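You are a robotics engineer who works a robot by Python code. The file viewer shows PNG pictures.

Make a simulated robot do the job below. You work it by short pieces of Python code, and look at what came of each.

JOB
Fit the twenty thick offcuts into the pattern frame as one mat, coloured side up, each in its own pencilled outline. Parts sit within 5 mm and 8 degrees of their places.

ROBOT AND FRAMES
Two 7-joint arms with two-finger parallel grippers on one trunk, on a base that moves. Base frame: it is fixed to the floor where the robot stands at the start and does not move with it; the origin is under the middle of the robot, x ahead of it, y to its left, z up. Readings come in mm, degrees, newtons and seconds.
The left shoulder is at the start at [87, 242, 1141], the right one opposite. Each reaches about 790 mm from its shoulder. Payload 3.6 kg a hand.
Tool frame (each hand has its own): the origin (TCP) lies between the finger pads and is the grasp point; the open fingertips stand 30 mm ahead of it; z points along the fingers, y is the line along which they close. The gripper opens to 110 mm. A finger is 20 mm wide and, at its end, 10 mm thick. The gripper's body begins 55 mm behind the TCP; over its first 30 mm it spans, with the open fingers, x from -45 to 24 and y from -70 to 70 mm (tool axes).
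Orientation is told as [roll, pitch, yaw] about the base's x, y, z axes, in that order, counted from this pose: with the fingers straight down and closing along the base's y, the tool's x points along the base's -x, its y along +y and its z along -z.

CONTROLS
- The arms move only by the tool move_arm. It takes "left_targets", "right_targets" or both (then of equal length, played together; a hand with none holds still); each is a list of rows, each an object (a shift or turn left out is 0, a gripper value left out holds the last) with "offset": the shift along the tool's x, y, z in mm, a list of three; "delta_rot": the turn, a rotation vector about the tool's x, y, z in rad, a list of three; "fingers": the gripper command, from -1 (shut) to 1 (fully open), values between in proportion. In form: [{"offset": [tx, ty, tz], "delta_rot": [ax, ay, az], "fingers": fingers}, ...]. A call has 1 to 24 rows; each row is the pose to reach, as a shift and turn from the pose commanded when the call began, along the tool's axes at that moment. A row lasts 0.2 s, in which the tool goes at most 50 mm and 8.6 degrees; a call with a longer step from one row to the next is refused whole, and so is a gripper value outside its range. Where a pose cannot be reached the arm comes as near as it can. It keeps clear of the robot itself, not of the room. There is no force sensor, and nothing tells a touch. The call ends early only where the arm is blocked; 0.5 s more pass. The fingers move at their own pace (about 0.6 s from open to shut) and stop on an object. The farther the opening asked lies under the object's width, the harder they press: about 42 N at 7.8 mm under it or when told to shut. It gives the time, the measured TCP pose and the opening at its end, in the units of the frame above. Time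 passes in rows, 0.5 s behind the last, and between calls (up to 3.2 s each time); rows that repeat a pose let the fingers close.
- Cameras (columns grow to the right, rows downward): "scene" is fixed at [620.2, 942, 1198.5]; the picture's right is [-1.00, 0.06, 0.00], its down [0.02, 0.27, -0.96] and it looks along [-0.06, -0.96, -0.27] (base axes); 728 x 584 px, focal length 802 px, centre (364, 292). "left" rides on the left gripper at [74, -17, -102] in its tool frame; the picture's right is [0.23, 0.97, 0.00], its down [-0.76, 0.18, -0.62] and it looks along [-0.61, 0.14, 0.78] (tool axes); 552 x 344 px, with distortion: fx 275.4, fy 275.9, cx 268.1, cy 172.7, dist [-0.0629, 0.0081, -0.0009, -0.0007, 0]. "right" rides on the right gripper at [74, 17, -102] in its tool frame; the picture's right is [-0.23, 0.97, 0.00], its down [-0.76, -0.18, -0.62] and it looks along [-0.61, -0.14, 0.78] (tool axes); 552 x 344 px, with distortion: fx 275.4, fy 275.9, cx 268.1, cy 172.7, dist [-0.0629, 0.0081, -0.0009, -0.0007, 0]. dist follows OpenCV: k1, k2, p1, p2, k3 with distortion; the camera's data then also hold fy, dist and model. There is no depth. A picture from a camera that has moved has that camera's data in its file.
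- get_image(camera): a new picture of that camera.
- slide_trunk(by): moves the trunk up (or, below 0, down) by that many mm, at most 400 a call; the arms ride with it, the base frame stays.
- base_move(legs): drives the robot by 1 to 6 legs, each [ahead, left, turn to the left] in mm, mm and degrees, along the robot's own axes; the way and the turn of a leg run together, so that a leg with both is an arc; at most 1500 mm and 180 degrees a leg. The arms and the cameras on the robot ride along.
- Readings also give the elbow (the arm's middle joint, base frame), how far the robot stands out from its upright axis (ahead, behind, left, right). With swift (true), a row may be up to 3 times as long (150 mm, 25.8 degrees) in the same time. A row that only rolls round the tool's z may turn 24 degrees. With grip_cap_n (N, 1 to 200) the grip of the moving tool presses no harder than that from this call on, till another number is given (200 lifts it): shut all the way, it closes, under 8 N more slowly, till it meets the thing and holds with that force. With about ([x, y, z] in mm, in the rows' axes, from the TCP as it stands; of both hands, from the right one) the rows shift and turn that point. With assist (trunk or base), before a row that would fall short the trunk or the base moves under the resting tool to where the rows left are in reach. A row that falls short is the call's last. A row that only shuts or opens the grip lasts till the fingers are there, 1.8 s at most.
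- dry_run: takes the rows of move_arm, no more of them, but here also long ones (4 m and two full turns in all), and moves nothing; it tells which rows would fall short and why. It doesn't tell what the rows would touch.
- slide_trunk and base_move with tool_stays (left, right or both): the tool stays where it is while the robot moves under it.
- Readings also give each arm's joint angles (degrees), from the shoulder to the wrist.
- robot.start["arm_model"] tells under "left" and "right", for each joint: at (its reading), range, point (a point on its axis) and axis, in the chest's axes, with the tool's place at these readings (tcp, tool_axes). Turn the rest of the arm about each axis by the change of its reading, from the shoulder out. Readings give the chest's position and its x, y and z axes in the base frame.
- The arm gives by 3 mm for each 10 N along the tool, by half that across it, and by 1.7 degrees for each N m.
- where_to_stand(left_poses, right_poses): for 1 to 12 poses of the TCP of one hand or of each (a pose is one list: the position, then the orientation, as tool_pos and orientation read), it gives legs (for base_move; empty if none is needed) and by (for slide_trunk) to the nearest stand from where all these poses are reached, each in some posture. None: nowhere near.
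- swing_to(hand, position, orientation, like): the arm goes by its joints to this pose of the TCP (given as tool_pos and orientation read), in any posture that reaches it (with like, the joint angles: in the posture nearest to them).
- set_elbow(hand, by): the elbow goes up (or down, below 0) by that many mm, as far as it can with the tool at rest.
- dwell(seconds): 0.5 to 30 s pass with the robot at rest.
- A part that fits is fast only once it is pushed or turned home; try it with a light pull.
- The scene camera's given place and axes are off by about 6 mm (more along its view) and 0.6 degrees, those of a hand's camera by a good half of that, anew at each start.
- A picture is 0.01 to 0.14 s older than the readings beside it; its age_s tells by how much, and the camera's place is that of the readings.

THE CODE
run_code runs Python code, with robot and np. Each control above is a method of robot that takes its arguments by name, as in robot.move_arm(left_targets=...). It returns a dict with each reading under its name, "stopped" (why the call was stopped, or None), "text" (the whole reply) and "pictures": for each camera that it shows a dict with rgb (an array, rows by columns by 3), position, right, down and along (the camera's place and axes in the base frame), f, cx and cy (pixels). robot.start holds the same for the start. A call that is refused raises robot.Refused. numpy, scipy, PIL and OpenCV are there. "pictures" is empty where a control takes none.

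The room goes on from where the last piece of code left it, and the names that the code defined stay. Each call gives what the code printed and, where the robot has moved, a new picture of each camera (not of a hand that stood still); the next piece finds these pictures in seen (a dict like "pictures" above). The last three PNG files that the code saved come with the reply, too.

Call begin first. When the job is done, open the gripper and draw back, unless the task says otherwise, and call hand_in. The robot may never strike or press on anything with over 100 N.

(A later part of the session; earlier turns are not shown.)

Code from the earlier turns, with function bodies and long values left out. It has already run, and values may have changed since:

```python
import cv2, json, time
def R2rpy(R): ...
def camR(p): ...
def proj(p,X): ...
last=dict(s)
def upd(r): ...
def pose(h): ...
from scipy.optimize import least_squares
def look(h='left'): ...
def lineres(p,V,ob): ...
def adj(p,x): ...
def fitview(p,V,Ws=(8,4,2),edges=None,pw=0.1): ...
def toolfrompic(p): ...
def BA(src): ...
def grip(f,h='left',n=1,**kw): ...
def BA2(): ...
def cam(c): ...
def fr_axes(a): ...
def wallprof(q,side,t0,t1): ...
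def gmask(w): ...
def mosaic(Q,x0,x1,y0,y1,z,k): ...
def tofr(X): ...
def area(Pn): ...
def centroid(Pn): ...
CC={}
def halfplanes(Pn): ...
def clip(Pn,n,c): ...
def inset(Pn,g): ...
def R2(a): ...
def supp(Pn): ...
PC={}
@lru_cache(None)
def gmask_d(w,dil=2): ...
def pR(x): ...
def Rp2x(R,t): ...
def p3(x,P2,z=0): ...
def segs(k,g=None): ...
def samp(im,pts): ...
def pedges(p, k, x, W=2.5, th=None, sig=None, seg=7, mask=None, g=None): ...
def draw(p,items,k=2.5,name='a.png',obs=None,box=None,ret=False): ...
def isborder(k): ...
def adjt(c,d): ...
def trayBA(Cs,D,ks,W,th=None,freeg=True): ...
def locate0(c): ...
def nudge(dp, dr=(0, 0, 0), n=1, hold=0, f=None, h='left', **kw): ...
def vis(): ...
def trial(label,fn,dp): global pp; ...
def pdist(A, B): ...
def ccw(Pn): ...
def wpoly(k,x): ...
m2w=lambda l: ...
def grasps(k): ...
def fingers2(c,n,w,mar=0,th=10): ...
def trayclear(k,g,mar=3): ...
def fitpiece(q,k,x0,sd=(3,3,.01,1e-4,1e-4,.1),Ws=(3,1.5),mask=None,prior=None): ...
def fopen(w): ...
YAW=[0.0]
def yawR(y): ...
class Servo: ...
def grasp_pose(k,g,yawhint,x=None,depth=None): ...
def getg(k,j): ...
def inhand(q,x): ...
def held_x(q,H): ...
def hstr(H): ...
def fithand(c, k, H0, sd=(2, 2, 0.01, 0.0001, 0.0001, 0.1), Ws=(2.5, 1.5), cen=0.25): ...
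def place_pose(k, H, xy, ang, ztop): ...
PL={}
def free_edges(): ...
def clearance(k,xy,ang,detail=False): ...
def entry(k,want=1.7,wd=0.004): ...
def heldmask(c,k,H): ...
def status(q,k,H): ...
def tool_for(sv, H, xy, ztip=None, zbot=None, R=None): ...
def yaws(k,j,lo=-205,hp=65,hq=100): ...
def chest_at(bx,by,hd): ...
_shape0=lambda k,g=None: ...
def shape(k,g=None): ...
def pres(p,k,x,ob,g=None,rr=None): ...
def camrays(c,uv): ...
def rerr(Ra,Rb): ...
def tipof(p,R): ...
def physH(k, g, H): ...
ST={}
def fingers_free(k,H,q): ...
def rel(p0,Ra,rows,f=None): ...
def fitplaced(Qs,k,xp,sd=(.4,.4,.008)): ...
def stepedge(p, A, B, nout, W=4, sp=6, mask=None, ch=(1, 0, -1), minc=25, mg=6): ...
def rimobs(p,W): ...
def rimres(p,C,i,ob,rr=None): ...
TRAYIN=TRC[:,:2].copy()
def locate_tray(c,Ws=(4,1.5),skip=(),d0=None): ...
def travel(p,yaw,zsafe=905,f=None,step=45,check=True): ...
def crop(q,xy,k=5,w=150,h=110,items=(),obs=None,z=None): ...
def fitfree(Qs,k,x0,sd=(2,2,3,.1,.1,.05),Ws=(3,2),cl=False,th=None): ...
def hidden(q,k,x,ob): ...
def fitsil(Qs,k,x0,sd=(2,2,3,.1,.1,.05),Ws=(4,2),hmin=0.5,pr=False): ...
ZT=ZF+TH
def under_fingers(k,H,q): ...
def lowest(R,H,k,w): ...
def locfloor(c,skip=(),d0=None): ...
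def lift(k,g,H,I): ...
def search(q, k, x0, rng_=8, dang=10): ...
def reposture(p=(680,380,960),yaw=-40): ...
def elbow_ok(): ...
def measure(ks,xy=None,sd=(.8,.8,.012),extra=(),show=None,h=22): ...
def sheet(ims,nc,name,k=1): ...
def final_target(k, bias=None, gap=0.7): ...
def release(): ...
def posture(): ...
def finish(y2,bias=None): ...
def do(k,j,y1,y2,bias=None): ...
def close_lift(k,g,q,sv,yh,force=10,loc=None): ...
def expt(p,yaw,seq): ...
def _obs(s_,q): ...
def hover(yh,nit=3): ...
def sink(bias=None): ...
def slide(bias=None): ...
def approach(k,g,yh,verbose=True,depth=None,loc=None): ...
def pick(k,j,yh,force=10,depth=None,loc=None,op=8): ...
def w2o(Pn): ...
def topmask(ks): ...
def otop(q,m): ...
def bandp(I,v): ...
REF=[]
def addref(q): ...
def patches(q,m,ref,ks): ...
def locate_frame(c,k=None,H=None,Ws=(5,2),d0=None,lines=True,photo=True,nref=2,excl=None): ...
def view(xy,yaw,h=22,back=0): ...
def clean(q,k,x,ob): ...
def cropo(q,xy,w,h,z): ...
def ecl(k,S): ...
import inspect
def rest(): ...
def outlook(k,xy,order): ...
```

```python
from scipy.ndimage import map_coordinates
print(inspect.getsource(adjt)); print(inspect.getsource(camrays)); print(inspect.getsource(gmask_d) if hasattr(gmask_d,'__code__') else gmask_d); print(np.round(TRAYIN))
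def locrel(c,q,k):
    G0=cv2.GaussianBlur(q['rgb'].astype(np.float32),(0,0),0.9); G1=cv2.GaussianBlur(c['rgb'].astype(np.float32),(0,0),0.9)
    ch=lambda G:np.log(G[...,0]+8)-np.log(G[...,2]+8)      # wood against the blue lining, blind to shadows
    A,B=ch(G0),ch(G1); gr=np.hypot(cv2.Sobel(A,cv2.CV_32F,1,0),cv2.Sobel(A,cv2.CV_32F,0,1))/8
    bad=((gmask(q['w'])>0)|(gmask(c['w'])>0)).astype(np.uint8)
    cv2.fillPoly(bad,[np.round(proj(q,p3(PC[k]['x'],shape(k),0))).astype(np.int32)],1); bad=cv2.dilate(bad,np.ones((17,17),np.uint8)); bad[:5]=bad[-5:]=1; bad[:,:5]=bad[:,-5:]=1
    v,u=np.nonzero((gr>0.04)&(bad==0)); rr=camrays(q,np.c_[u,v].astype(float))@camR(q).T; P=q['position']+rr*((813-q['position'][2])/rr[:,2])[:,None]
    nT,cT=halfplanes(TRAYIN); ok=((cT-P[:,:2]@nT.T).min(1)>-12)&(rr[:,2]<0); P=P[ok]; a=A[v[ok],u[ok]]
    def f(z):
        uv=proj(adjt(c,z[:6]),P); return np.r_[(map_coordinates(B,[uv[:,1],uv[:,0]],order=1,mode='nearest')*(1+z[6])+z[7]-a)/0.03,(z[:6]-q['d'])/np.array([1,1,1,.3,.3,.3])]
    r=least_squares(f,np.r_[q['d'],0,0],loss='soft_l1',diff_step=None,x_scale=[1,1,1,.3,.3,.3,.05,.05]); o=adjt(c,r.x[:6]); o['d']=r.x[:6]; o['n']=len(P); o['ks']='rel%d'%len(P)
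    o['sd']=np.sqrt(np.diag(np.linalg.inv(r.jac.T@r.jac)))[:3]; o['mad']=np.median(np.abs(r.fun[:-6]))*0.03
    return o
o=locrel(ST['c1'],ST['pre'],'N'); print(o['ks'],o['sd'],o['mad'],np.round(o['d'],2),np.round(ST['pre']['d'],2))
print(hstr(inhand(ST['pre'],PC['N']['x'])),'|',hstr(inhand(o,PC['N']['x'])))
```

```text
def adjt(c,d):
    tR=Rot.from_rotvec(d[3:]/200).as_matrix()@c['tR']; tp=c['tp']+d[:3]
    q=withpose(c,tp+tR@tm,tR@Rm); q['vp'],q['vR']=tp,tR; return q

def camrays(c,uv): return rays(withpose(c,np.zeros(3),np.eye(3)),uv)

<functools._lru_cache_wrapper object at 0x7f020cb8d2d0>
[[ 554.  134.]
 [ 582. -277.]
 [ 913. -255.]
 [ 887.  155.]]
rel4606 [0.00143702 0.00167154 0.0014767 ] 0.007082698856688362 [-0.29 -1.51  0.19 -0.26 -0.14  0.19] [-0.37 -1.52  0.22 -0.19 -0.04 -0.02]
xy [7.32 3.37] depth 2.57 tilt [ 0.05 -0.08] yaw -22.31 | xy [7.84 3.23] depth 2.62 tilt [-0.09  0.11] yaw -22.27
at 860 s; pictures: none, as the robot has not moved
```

```python
for g in grasps('H'): print({a:(np.round(b,1) if not isinstance(b,int) else b) for a,b in g.items()},trayclear('H',g))
def locfew(k): return lambda c,skip=(),d0=None: locrel(c,ST['pre'],k) if skip else locate_tray(c)
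posture(); pick('H',4,-53,loc=locfew('H')); hover(91); print(last['left_joint angles'])
```

```text
{'j': 1, 'n': array([-0.9, -0.4]), 't': array([ 0.4, -0.9]), 'w': np.float64(52.0), 'c': array([-1.8, 13.9]), 'mg': np.float64(13.0), 'off': np.float64(-13.4), 'al': array([24.9, 11.3]), 'ts': np.float64(-3.0)} (np.float64(-4.3926121065806), 99)
{'j': 4, 'n': array([1., 0.]), 't': array([-0.,  1.]), 'w': np.float64(52.6), 'c': array([-5.8, 14.5]), 'mg': np.float64(10.1), 'off': np.float64(14.5), 'al': array([39. , 24.9]), 'ts': np.float64(3.0)} (np.float64(5.845496357120055), 99)
{'j': 6, 'n': array([-0.3,  1. ]), 't': array([-1. , -0.3]), 'w': np.float64(63.4), 'c': array([ 8.4, -1.9]), 'mg': np.float64(15.0), 'off': np.float64(-7.4), 'al': array([ 3.4, 72.9]), 'ts': np.float64(-3.0)} (np.float64(5.495720104455643), 99)
 +8 [-0.54 -0.53 -7.48] [-0.12 -0.13  0.17] [0.11 0.13 0.18] H12
 at [ 0.79 -0.3  -0.64] [-0.9  0.1  1.5 -0.7  0.1  0. ] [0.1  0.11 0.18] H12 0.04
 at [ 0.17 -0.09 -0.1 ] [-0.7  0.1  1.4 -0.7  0.1  0.1] [0.1  0.11 0.18] H12 0.05
 closed w 52.7 (model 52.6) xy [14.65 -5.81] depth 2.09 tilt [-0.05 -0.43] yaw -90.50 [0. 0. 0.] rel4648
 fit xy [14.92 -5.78] depth 2.00 tilt [-0.05 -0.43] yaw -90.63 23 0.08
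 lifted w 52.8 xy [14.88 -5.87] depth 2.00 tilt [-0.05 -0.43] yaw -90.49 23 0.09
 entry [ 0.04 -0.35] 0.12 {'B': 1.42, 'C': 1.7, 'G': 1.39, 'I': 1.45, 'M': 1.79, 'N': 1.4}
 hand xy [15.01 -5.85] depth 2.00 tilt [-0.05 -0.43] yaw -90.64 24 0.12 dx 0.10
  dxy [-0.89 -0.48] ang 0.15 bottom-top 5.57 tip-top 7.89 tilt [0.1 0. ] clr {'B': 2.24, 'C': 2.65, 'G': 1.22, 'I': 1.55, 'M': 0.91, 'N': 0.8} | n 225 mad 0.11 sd [0.06 0.04 0.05]
  dxy [-0.45  0.41] ang 0.11 bottom-top 5.25 tip-top 7.57 tilt [0.1 0. ] clr {'B': 1.35, 'C': 2.18, 'G': 0.52, 'I': 2.31, 'M': 1.67, 'N': 1.76} | n 221 mad 0.11 sd [0.06 0.05 0.05]
  dxy [-0.03  0.41] ang 0.09 bottom-top 3.85 tip-top 6.19 tilt [0.1 0. ] clr {'B': 1.01, 'C': 1.75, 'G': 0.66, 'I': 2.2, 'M': 2.05, 'N': 1.98} | n 209 mad 0.11 sd [0.06 0.05 0.05]
  dxy [0.07 0.52] ang 0.09 bottom-top 2.34 tip-top 4.68 tilt [0.2 0. ] clr {'B': 0.87, 'C': 1.65, 'G': 0.58, 'I': 2.29, 'M': 2.18, 'N': 2.13} | n 216 mad 0.11 sd [0.05 0.04 0.05]
[140.2, 109.5, -114.7, 102.3, 124.7, -124.3, 140.4]
at 880 s; pictures: scene, left, a.png
```

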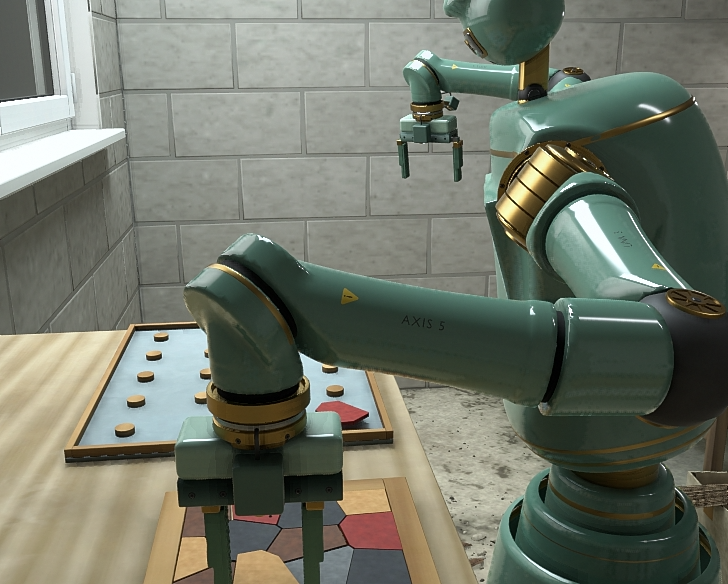

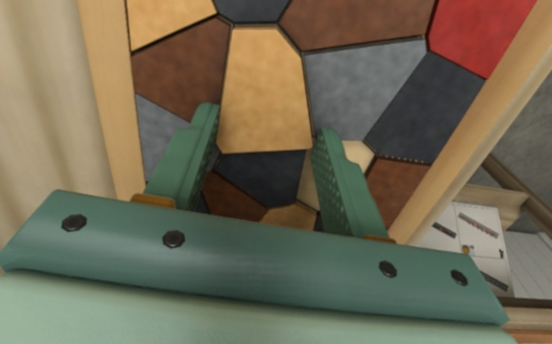

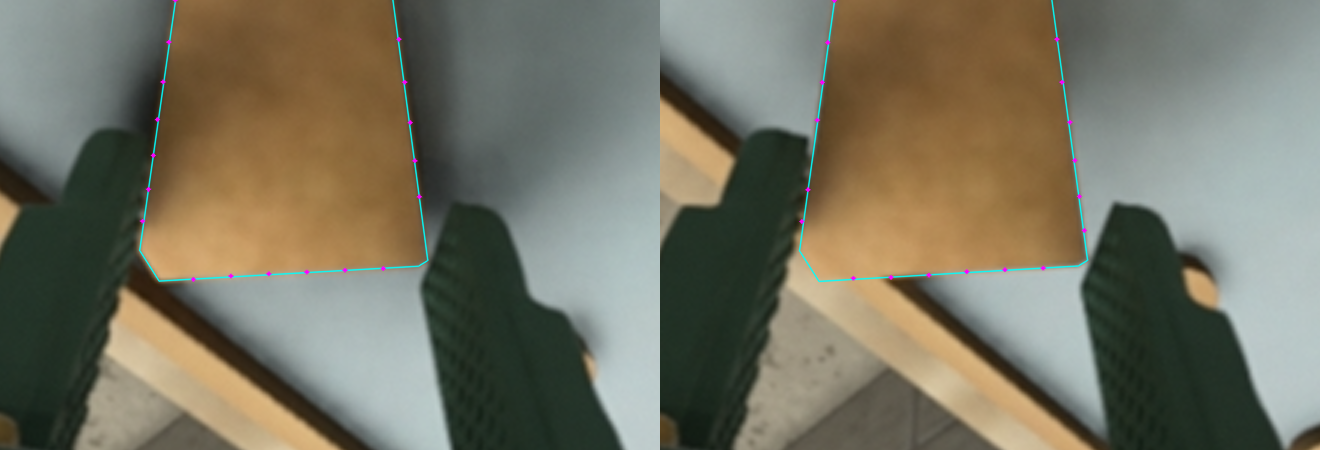

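```python
def trim(h=1.3,n=3,tol=0.45):
    k,H,sv,q=ST['k'],ST['H'],ST['sv'],ST['q']; exy,ea=ST['entry']
    for i in range(n):
        sv.to(tool_for(sv,H,exy,zbot=ZT+h)); q=locate_frame(look(),k,H); sv.obs(q); print(' tr',status(q,k,H),np.round(sv.m-tool_for(sv,H,exy,zbot=ZT+h),2)); ST['q']=q
        if np.linalg.norm(held_x(q,H)[:2]-exy)<tol: return True
    return False
if trim(1.5): rest()
```

```text
tr dxy [0.23 0.43] ang 0.10 bottom-top 1.78 tip-top 4.11 tilt [0.1 0. ] clr {'B': 0.79, 'C': 1.49, 'G': 0.71, 'I': 2.16, 'M': 2.3, 'N': 2.15} | n 207 mad 0.11 sd [0.06 0.05 0.05] [0.08 0.29 0.11]
 tr dxy [ 0.61 -0.61] ang 0.15 bottom-top 1.45 tip-top 3.78 tilt [ 0.2 -0. ] clr {'B': 1.12, 'C': 1.15, 'G': 1.8, 'I': 1.05, 'M': 2.21, 'N': 1.51} | n 214 mad 0.11 sd [0.05 0.04 0.05] [ 0.23 -0.09 -0.02]
 tr dxy [-0.08 -0.65] ang 0.14 bottom-top 0.98 tip-top 3.30 tilt [0.1 0. ] clr {'B': 1.69, 'C': 1.83, 'G': 1.63, 'I': 1.19, 'M': 1.56, 'N': 1.1} | n 209 mad 0.11 sd [0.05 0.04 0.05] [-0.05 -0.12 -0.2 ]
 under fingers {'G', 'M', 'C', 'B'}
 in dxy [-0.73 -0.71] ang 0.14 bottom-top -1.57 tip-top 0.75 tilt [0.1 0. ] clr {'B': 2.25, 'C': 2.48, 'G': 1.49, 'I': 1.29, 'M': 0.95, 'N': 0.69} | n 216 mad 0.10 sd [0.05 0.04 0.05]
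  hand dx 0.09 n 24 mad 0.12 w 52.8
 final [ 0.03 -0.02]
 sl dxy [-0.33  0.6 ] ang 0.13 bottom-top -2.24 tip-top 0.10 tilt [0.1 0. ] clr {'B': 1.14, 'C': 2.06, 'G': 0.37, 'I': 2.46, 'M': 1.87, 'N': 1.99} | n 215 mad 0.12 sd [0.05 0.04 0.05]
 op dxy [0.05 0.64] ang 0.13 bottom-top -1.66 tip-top 0.67 tilt [0.1 0. ] clr {'B': 0.81, 'C': 1.69, 'G': 0.44, 'I': 2.41, 'M': 2.23, 'N': 2.24} | n 218 mad 0.12 sd [0.05 0.04 0.05]
 meas H [-0.14  0.62] ang 0.13 chg [0. 0.] [0] 0.00 {'B': 0.98, 'C': 1.87, 'G': 0.41, 'I': 2.44, 'M': 2.05, 'N': 2.12}
[140.2, 108.8, -111.6, 102.4, 128.8, -129.2, 143.9] 884.6
at 885 s; pictures: scene, left, a.png
```

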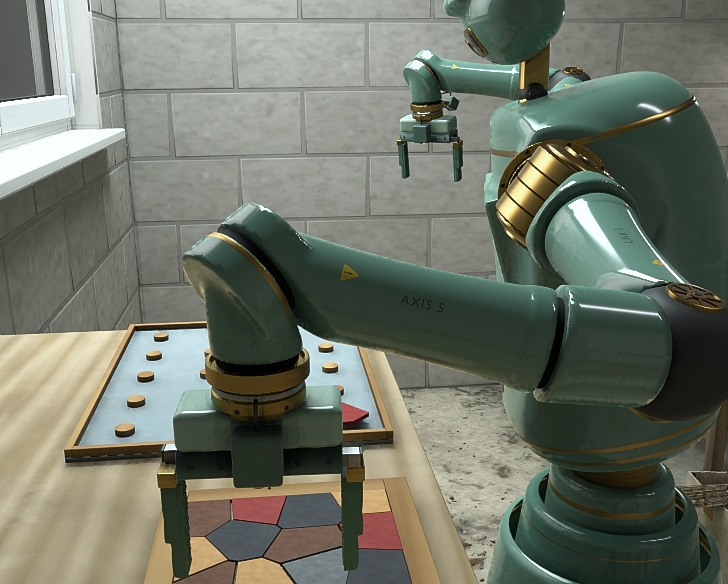

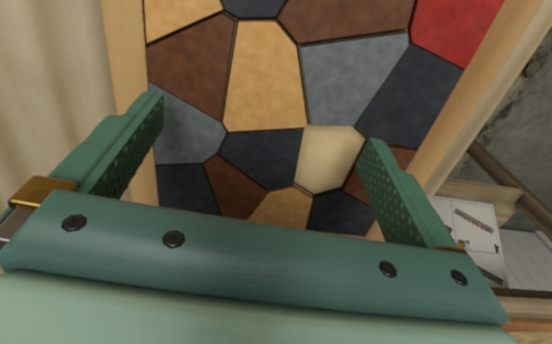

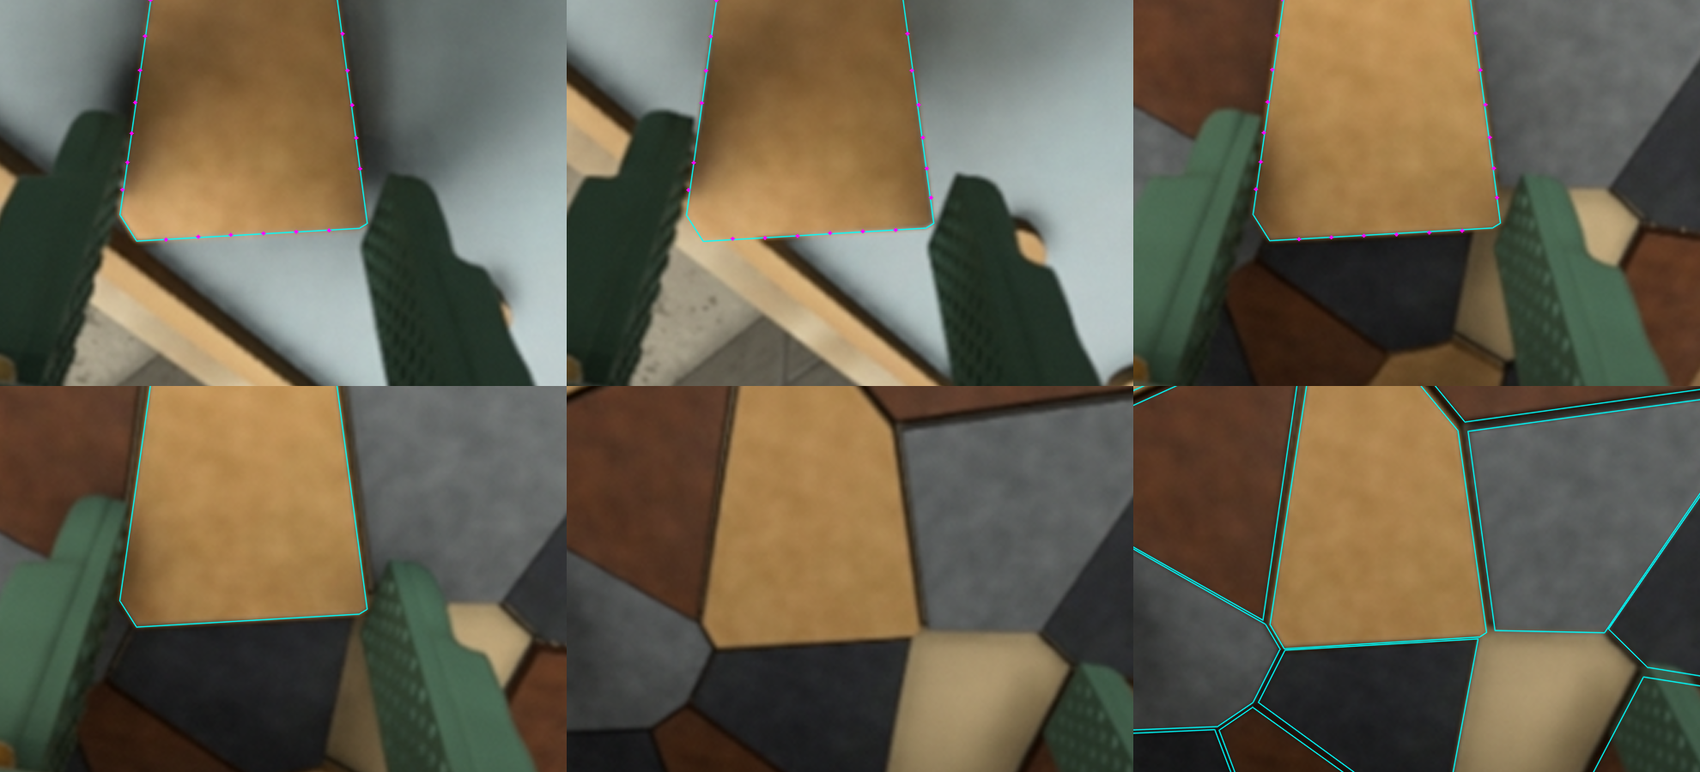

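```python
travel([660,400,960],-40,f=1); print({a:b for a,b in last.items() if a not in('text','pictures')})
```

```text
{'stopped': None, 'time_s': 889.0, 'left_tool_pos': [660.7, 399.1, 961.3], 'left_orientation': [-0.1, 0.2, -39.8], 'left_gripper_width': 109.7, 'left_joint angles': [119.9, 103.8, -85.0, 107.1, 146.7, -140.5, 30.0], 'left_elbow': [389.6, 444.4, 1056.2], 'right_tool_pos': [389.2, -753.5, 997.7], 'right_orientation': [0.2, 9.9, 58.4], 'right_gripper_width': 109.9, 'right_joint angles': [67.0, 114.7, -45.2, 102.1, -124.2, 120.6, 61.8], 'right_elbow': [142.5, -611.4, 1152.0], 'trunk travel left (down, up)': [-179.0, 584.0], 'robot x, y, heading': [207.4, -83.8, -11.9], 'stands out': [404.0, 309.0, 631.0, 691.0], 'chest position': [304.3, -101.1, 1070.9], 'chest axes': [[0.9424, -0.1962, -0.2707], [0.2038, 0.979, 0.0], [0.265, -0.0552, 0.9627]], 'arm_model': {'left': {'at': [137.42, 44.85, -96.2, 111.86, 163.55, -122.17, 110.22], 'range': [[-66.0, 170.0], [-23.0, 147.0], [-147.0, 147.0], [2.0, 144.0], [-164.0, 164.0], [-164.0, 164.0], [-172.0, 172.0]], 'point': [[19.3, 173.7, 0.2], [19.3, 241.7, 0.2], [64.2, 307.7, 49.1], [185.0, 441.2, 176.1], [234.9, 368.1, 215.0], [300.6, 188.6, 257.6], [311.0, 188.6, 203.5]], 'axis': [[0.0, -1.0, 0.0], [-0.7367, 0.0, 0.6762], [-0.4794, -0.7053, -0.5223], [0.6809, 0.0766, -0.7284], [-0.3354, 0.9167, -0.2171], [-0.8929, 0.2987, 0.3369], [-0.1894, 0.0007, 0.9819]], 'slides': [False, False, False, False, False, False, False], 'tcp': [336.6, 188.5, 71.0], 'tool_axes': [[-0.9819, -0.0011, -0.1894], [-0.0009, 1.0, -0.0009], [0.1894, -0.0007, -0.9819]]}, 'right': {'at': [128.81, 38.11, -97.27, 111.53, -102.36, 111.78, -144.12], 'range': [[-66.0, 170.0], [-23.0, 147.0], [-147.0, 147.0], [2.0, 144.0], [-164.0, 164.0], [-164.0, 164.0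], [-172.0, 172.0]], 'point': [[19.3, -173.7, 0.2], [19.3, -241.7, 0.2], [76.7, -299.5, 46.4], [226.7, -411.5, 162.5], [276.3, -332.1, 186.7], [333.5, -145.6, 203.2], [343.9, -145.6, 149.2]], 'axis': [[0.0, -1.0, 0.0], [0.6272, 0.0, -0.7788], [0.6128, -0.6172, 0.4935], [-0.5613, 0.0996, 0.8216], [0.2925, 0.9525, 0.0844], [-0.4045, 0.7014, -0.5869], [0.1882, -0.0002, -0.9821]], 'slides': [False, False, False, False, False, False, False], 'tcp': [369.3, -145.6, 16.6], 'tool_axes': [[-0.9821, -0.0004, -0.1882], [-0.0003, 1.0, -0.0002], [0.1882, -0.0002, -0.9821]]}}, "left joints allow a turn about the tool's z of": [220.0, -210.0], "right joints allow a turn about the tool's z of": [130.0, -240.0], 'taken': '', 'left hand out of reach, approached as far as the arm can': 'row 1'}
at 889 s; pictures: scene, left
```

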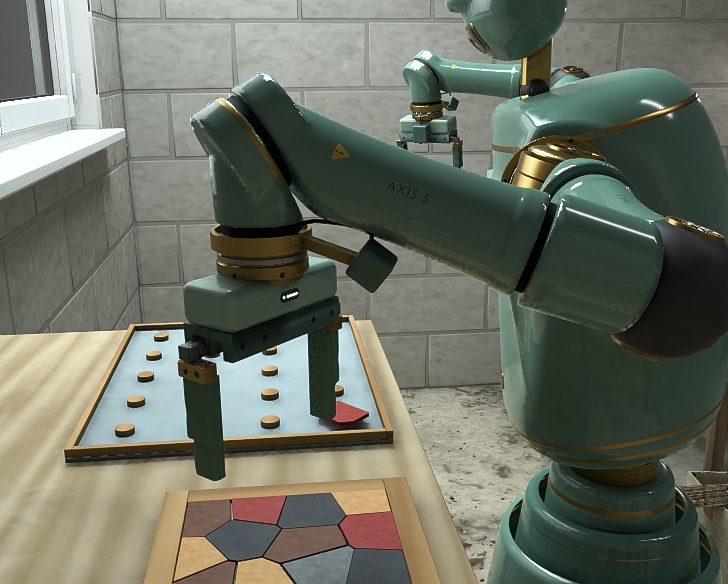

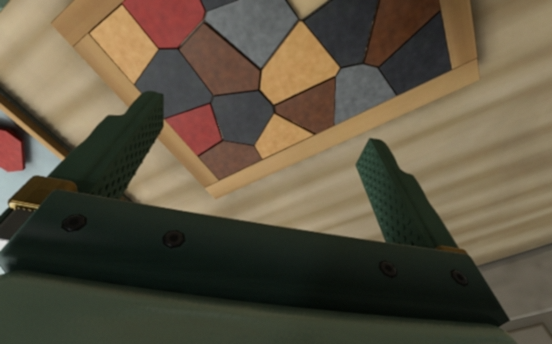

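```python
upd(robot.base_move(legs=[[0,0,11.9],[-17,84,0]])); print(last['stopped'],last['robot x, y, heading'],last['left_tool_pos'],last['left_orientation'],last['right_tool_pos'],last['left_joint angles'])
YAW[0]=R2rpy(pose('left')[1])[2]; print(YAW)
for g in grasps('L'): print({a:(np.round(b,1) if not isinstance(b,int) else b) for a,b in g.items()},trayclear('L',g))
e=entry('L'); print(np.round(e[0]-CC['L'],2),np.degrees(e[1]),clearance('L',e[0],e[1],True))
```

```text
None [189.0, 1.2, 0.3] [533.9, 563.1, 961.8] [-0.1, 0.2, -27.8] [507.6, -621.4, 998.4] [120.0, 103.8, -85.0, 107.1, 146.7, -140.5, 30.1]
[np.float64(-27.8)]
{'j': 0, 'n': array([-0.6,  0.8]), 't': array([-0.8, -0.6]), 'w': np.float64(61.6), 'c': array([ 1.9, -0.7]), 'mg': np.float64(8.8), 'off': np.float64(-1.2), 'al': array([22.3, 16.5]), 'ts': np.float64(-3.0)} (np.float64(-0.6741041963251746), 99)
{'j': 2, 'n': array([-0.5, -0.9]), 't': array([ 0.9, -0.5]), 'w': np.float64(59.5), 'c': array([0.2, 0.4]), 'mg': np.float64(7.6), 'off': np.float64(0.0), 'al': array([53.3,  5.1]), 'ts': np.float64(2.0)} (np.float64(1.6589862996433737), 99)
{'j': 3, 'n': array([ 0.2, -1. ]), 't': array([1. , 0.2]), 'w': np.float64(61.9), 'c': array([1.1, 2.8]), 'mg': np.float64(11.5), 'off': np.float64(1.7), 'al': array([35.5, 22.3]), 'ts': np.float64(3.0)} (np.float64(8.180104959584924), 99)
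{'j': 5, 'n': array([1. , 0.2]), 't': array([-0.2,  1. ]), 'w': np.float64(42.8), 'c': array([  0.8, -16.4]), 'mg': np.float64(6.5), 'off': np.float64(-16.3), 'al': array([ 8. , 53.3]), 'ts': np.float64(-3.0)} (np.float64(1.0581110802935427), 99)
[-0.05  0.33] 0.1366988922285978 {'P': 1.17, 'K': 1.57, 'Q': 1.06, 'R': 2.76, 'G': 1.15, 'M': 1.37, 'H': 1.16}
at 891 s; pictures: scene, right, left
```

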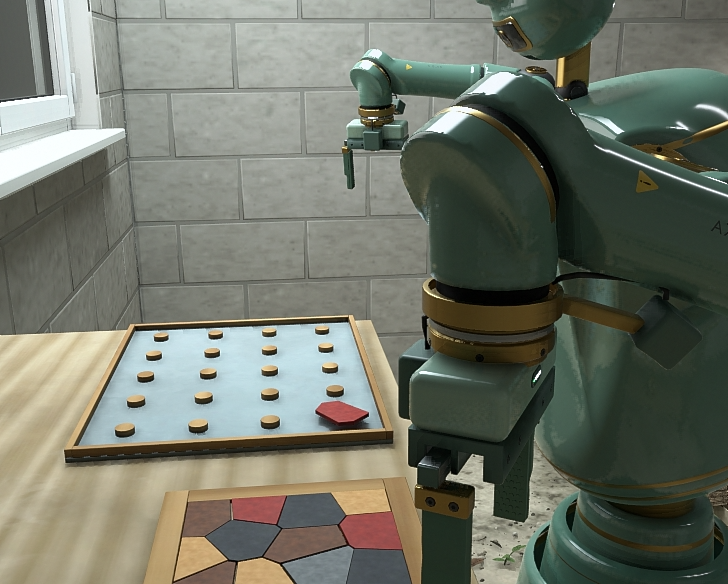

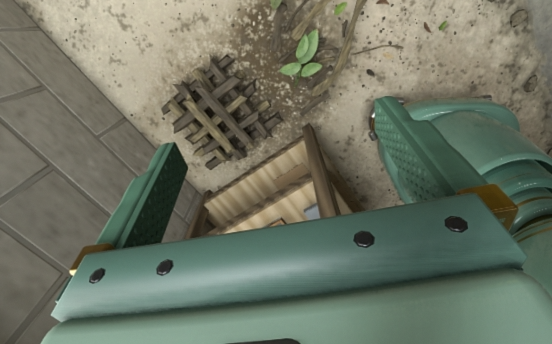

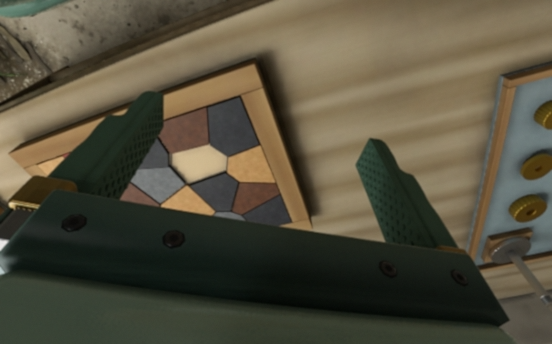

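```python
travel([620,460,930],-28,f=1)
Ql=[]
for y in (-175,-130,-85,-40,13,55,90):
    Ql.append(view(CC['L'],y,22)); q=Ql[-1]; print(y,q['n'],np.round(q['sd'],2),np.round(q['d'],2),'%.2f'%q['mad'])
for k in 'PKQRGMH':
    x,O,mad=fitplaced(Ql,k,PL[k],(.5,.5,.006)); print(k,np.round(x[:2]-CC[k],2),'ang %.2f'%np.degrees(x[5]),'chg',np.round((x-PL[k])[:2],2),'%.2f'%np.degrees((x-PL[k])[5]),[len(o[1]) for o in O],'%.2f'%mad)
sheet([crop(q,CC['L'],4,150,120,items=list(PL.items())) for q in Ql],3,'a.png')
```

```text
-175 123 [0.07 0.07 0.09] [-0.24 -1.12  0.09  0.18 -0.28 -0.2 ] 0.10
-130 165 [0.07 0.05 0.07] [-0.36 -0.91 -0.33 -0.18  0.19  0.01] 0.10
-85 163 [0.06 0.06 0.07] [ 1.23 -1.32  0.74 -0.27 -0.27  0.28] 0.11
-40 190 [0.05 0.06 0.06] [ 0.18 -1.65 -0.12  0.   -0.33  0.29] 0.10
13 212 [0.05 0.06 0.07] [ 0.33 -0.1   0.43  0.04  0.08  0.19] 0.11
55 276 [0.06 0.06 0.07] [-0.22  0.14  1.32  0.03 -0.29 -0.08] 0.17
90 255 [0.06 0.05 0.06] [ 0.27  0.07 -0.09 -0.14  0.27 -0.25] 0.10
P [0.41 0.4 ] ang 0.30 chg [0. 0.] 0.00 [0, 0, 0, 0, 0, 0, 0] 0.00
K [0.56 0.27] ang 0.01 chg [0. 0.] 0.00 [0, 0, 0, 0, 0, 0, 0] 0.00
Q [0.28 0.23] ang 0.14 chg [0. 0.] 0.00 [0, 0, 0, 0, 0, 0, 0] 0.00
R [ 0.08 -1.3 ] ang 0.02 chg [0. 0.] 0.00 [0, 0, 0, 0, 0, 0, 0] 0.00
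G [-0.2  -0.37] ang -0.08 chg [-0.06 -0.01] -0.07 [6, 0, 0, 0, 0, 0, 0] 0.03
M [-0.7   0.19] ang 0.20 chg [0. 0.] 0.00 [0, 0, 0, 0, 0, 0, 0] 0.00
H [-0.14  0.62] ang 0.13 chg [0. 0.] 0.00 [0, 0, 0, 0, 0, 0, 0] 0.00
at 907 s; pictures: scene, left, a.png
```

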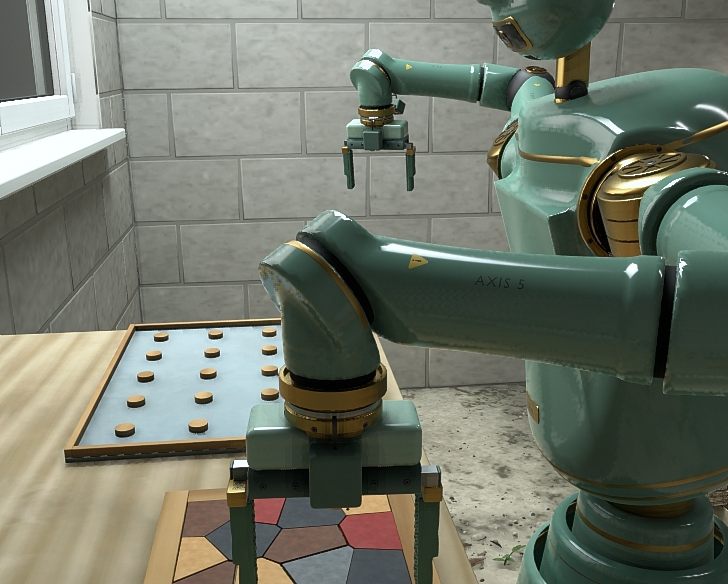

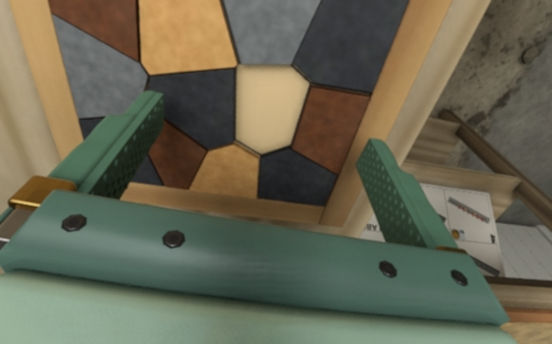

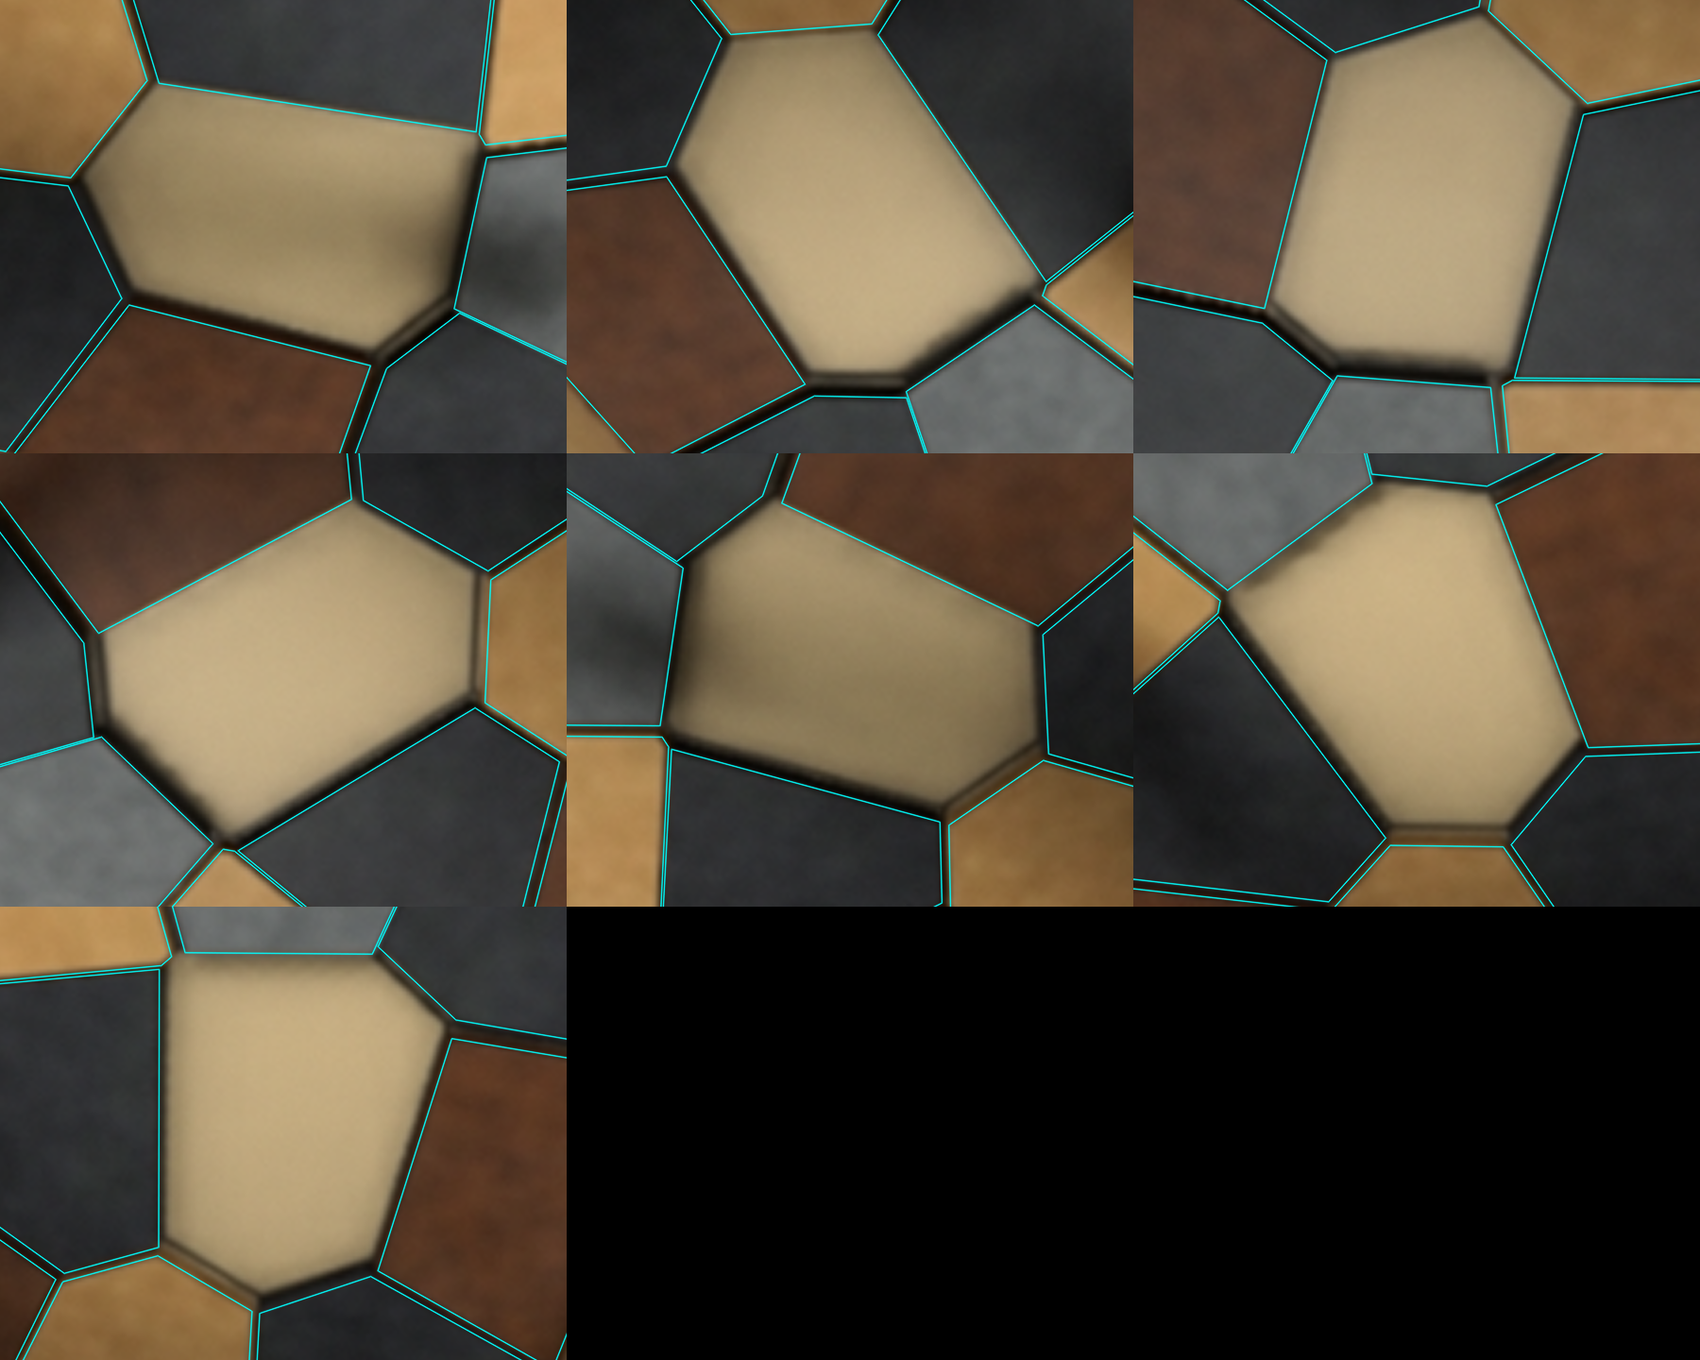

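```python
posture(); pick('L',3,-132,loc=locfew('L')); hover(13); print(last['left_joint angles'])
```

```text
+8 [-0.   -0.23 -8.05] [0.21 0.1  0.02] [0.12 0.08 0.2 ] L013
 at [ 0.34  0.68 -0.06] [ 0.3 -2.  -1.9 -0.5 -0.1 -0.2] [0.11 0.08 0.2 ] L013 0.07
 closed w 61.9 (model 61.9) xy [ 0.9  -2.57] depth 2.22 tilt [-0.12  0.27] yaw -12.62 [0. 0. 0.] rel4146
 fit xy [ 0.64 -2.58] depth 2.24 tilt [-0.12  0.27] yaw -12.90 18 0.09
 lifted w 61.9 xy [ 0.61 -2.6 ] depth 2.24 tilt [-0.12  0.27] yaw -12.88 20 0.07
 entry [-0.05  0.33] 0.14 {'P': 1.17, 'K': 1.57, 'Q': 1.06, 'R': 2.76, 'G': 1.15, 'M': 1.37, 'H': 1.16}
 hand xy [ 0.62 -2.62] depth 2.24 tilt [-0.12  0.27] yaw -12.78 18 0.15 dx -0.01
  dxy [ 0.62 -1.37] ang -0.06 bottom-top 5.63 tip-top 7.79 tilt [-0.2  0.1] clr {'P': 2.94, 'K': 2.87, 'Q': 1.64, 'R': 1.57, 'G': 0.79, 'M': -0.49, 'H': -0.42} | n 243 mad 0.09 sd [0.04 0.04 0.05]
  dxy [-0.12  1.17] ang -0.00 bottom-top 4.98 tip-top 7.14 tilt [-0.2  0.1] clr {'P': 0.44, 'K': 0.83, 'Q': 0.95, 'R': 3.48, 'G': 1.15, 'M': 2.16, 'H': 1.74} | n 226 mad 0.09 sd [0.04 0.05 0.05]
  dxy [-0.34  1.01] ang 0.00 bottom-top 3.00 tip-top 5.16 tilt [-0.2  0.1] clr {'P': 0.44, 'K': 1.06, 'Q': 0.74, 'R': 3.24, 'G': 1.39, 'M': 2.06, 'H': 1.81} | n 234 mad 0.09 sd [0.04 0.04 0.05]
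  dxy [-0.02  1.01] ang -0.01 bottom-top 2.41 tip-top 4.57 tilt [-0.2  0.1] clr {'P': 0.62, 'K': 0.93, 'Q': 1.05, 'R': 3.39, 'G': 1.07, 'M': 1.99, 'H': 1.56} | n 225 mad 0.09 sd [0.04 0.04 0.05]
[89.4, 89.7, -76.8, 112.9, 121.9, -105.4, 69.2]
at 929 s; pictures: scene, left, a.png
```

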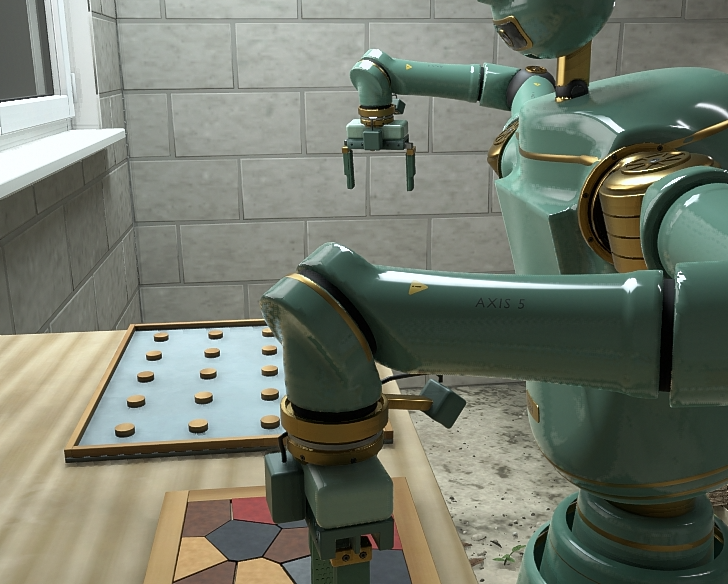

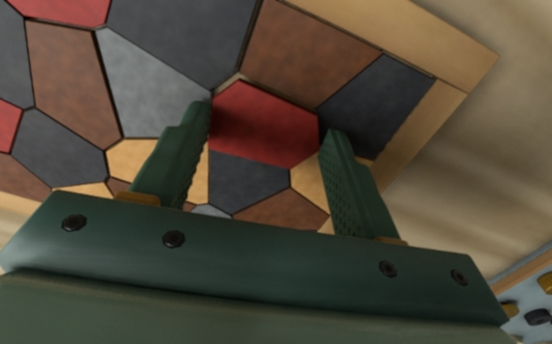

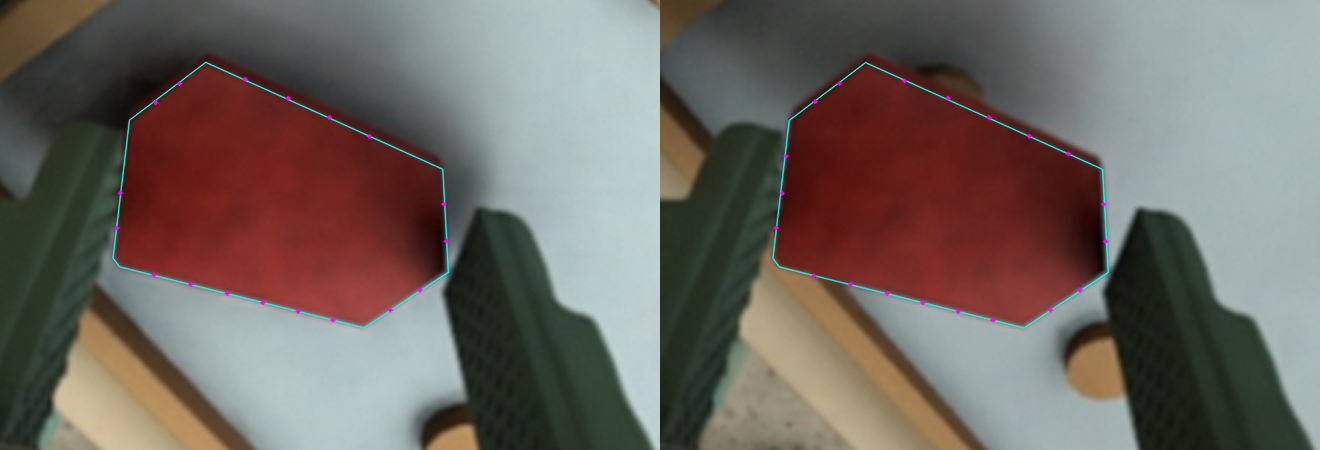

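```python
if trim(1.3,n=5,tol=0.45): rest()
```

```text
tr dxy [ 0.37 -0.04] ang -0.03 bottom-top -0.10 tip-top 2.06 tilt [-0.2  0.1] clr {'P': 1.7, 'K': 1.74, 'Q': 1.42, 'R': 2.64, 'G': 0.84, 'M': 0.87, 'H': 0.6} | n 229 mad 0.09 sd [0.04 0.04 0.05] [ 0.16 -0.13 -0.53]
 tr dxy [-0.07 -0.16] ang -0.02 bottom-top 0.92 tip-top 3.08 tilt [-0.2  0.1] clr {'P': 1.55, 'K': 2.03, 'Q': 0.98, 'R': 2.33, 'G': 1.3, 'M': 0.86, 'H': 0.88} | n 234 mad 0.09 sd [0.04 0.04 0.05] [ 0.01 -0.18 -0.15]
 tr dxy [-0.73  0.9 ] ang 0.00 bottom-top 1.50 tip-top 3.66 tilt [-0.2  0.1] clr {'P': 0.31, 'K': 1.32, 'Q': 0.35, 'R': 2.96, 'G': 1.79, 'M': 2.04, 'H': 2.04} | n 238 mad 0.09 sd [0.04 0.04 0.05] [-0.26  0.21  0.08]
 tr dxy [-0.35 -0.1 ] ang -0.03 bottom-top 2.07 tip-top 4.23 tilt [-0.2  0.1] clr {'P': 1.34, 'K': 2.08, 'Q': 0.7, 'R': 2.25, 'G': 1.56, 'M': 0.97, 'H': 1.13} | n 232 mad 0.08 sd [0.04 0.04 0.05] [-0.12 -0.17  0.29]
 tr dxy [0.18 0.87] ang -0.02 bottom-top 1.67 tip-top 3.83 tilt [-0.2  0.1] clr {'P': 0.85, 'K': 0.99, 'Q': 1.24, 'R': 3.35, 'G': 0.9, 'M': 1.8, 'H': 1.32} | n 222 mad 0.08 sd [0.04 0.04 0.05] [0.09 0.2  0.14]
at 931 s; pictures: scene
```

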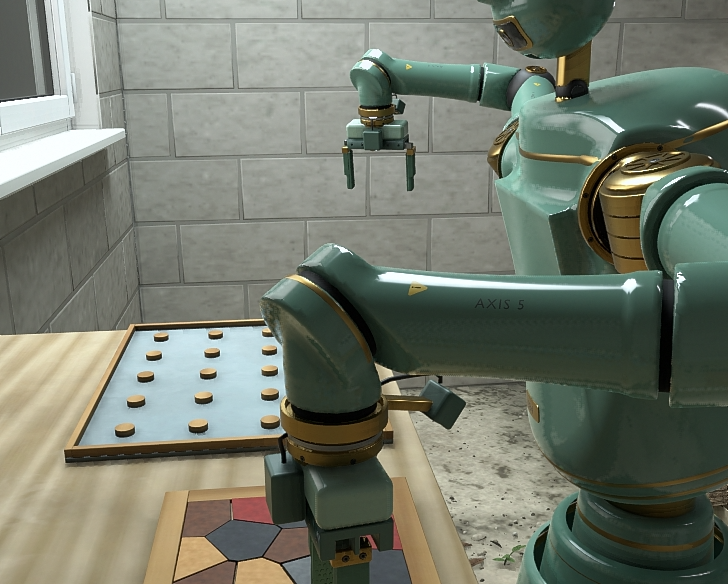

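```python
rest()
```

```text
under fingers {'P', 'M', 'K'}
 in dxy [-0.06 -0.09] ang -0.03 bottom-top -0.81 tip-top 1.35 tilt [-0.2  0.1] clr {'P': 1.5, 'K': 1.96, 'Q': 0.99, 'R': 2.39, 'G': 1.28, 'M': 0.92, 'H': 0.91} | n 230 mad 0.10 sd [0.04 0.04 0.05]
  hand dx -0.05 n 18 mad 0.13 w 61.9
 final [0. 0.]
 op dxy [ 0.32 -0.16] ang -0.04 bottom-top -1.30 tip-top 0.86 tilt [-0.2  0.1] clr {'P': 1.77, 'K': 1.87, 'Q': 1.36, 'R': 2.51, 'G': 0.9, 'M': 0.76, 'H': 0.57} | n 230 mad 0.10 sd [0.04 0.04 0.05]
 meas L [ 0.13 -0.13] ang -0.04 chg [0. 0.] [0] 0.00 {'P': 1.64, 'K': 1.92, 'Q': 1.18, 'R': 2.45, 'G': 1.09, 'M': 0.84, 'H': 0.74}
[90.6, 89.9, -74.3, 113.0, 125.9, -110.1, 71.6] 934.5
at 935 s; pictures: scene, left, a.png
```

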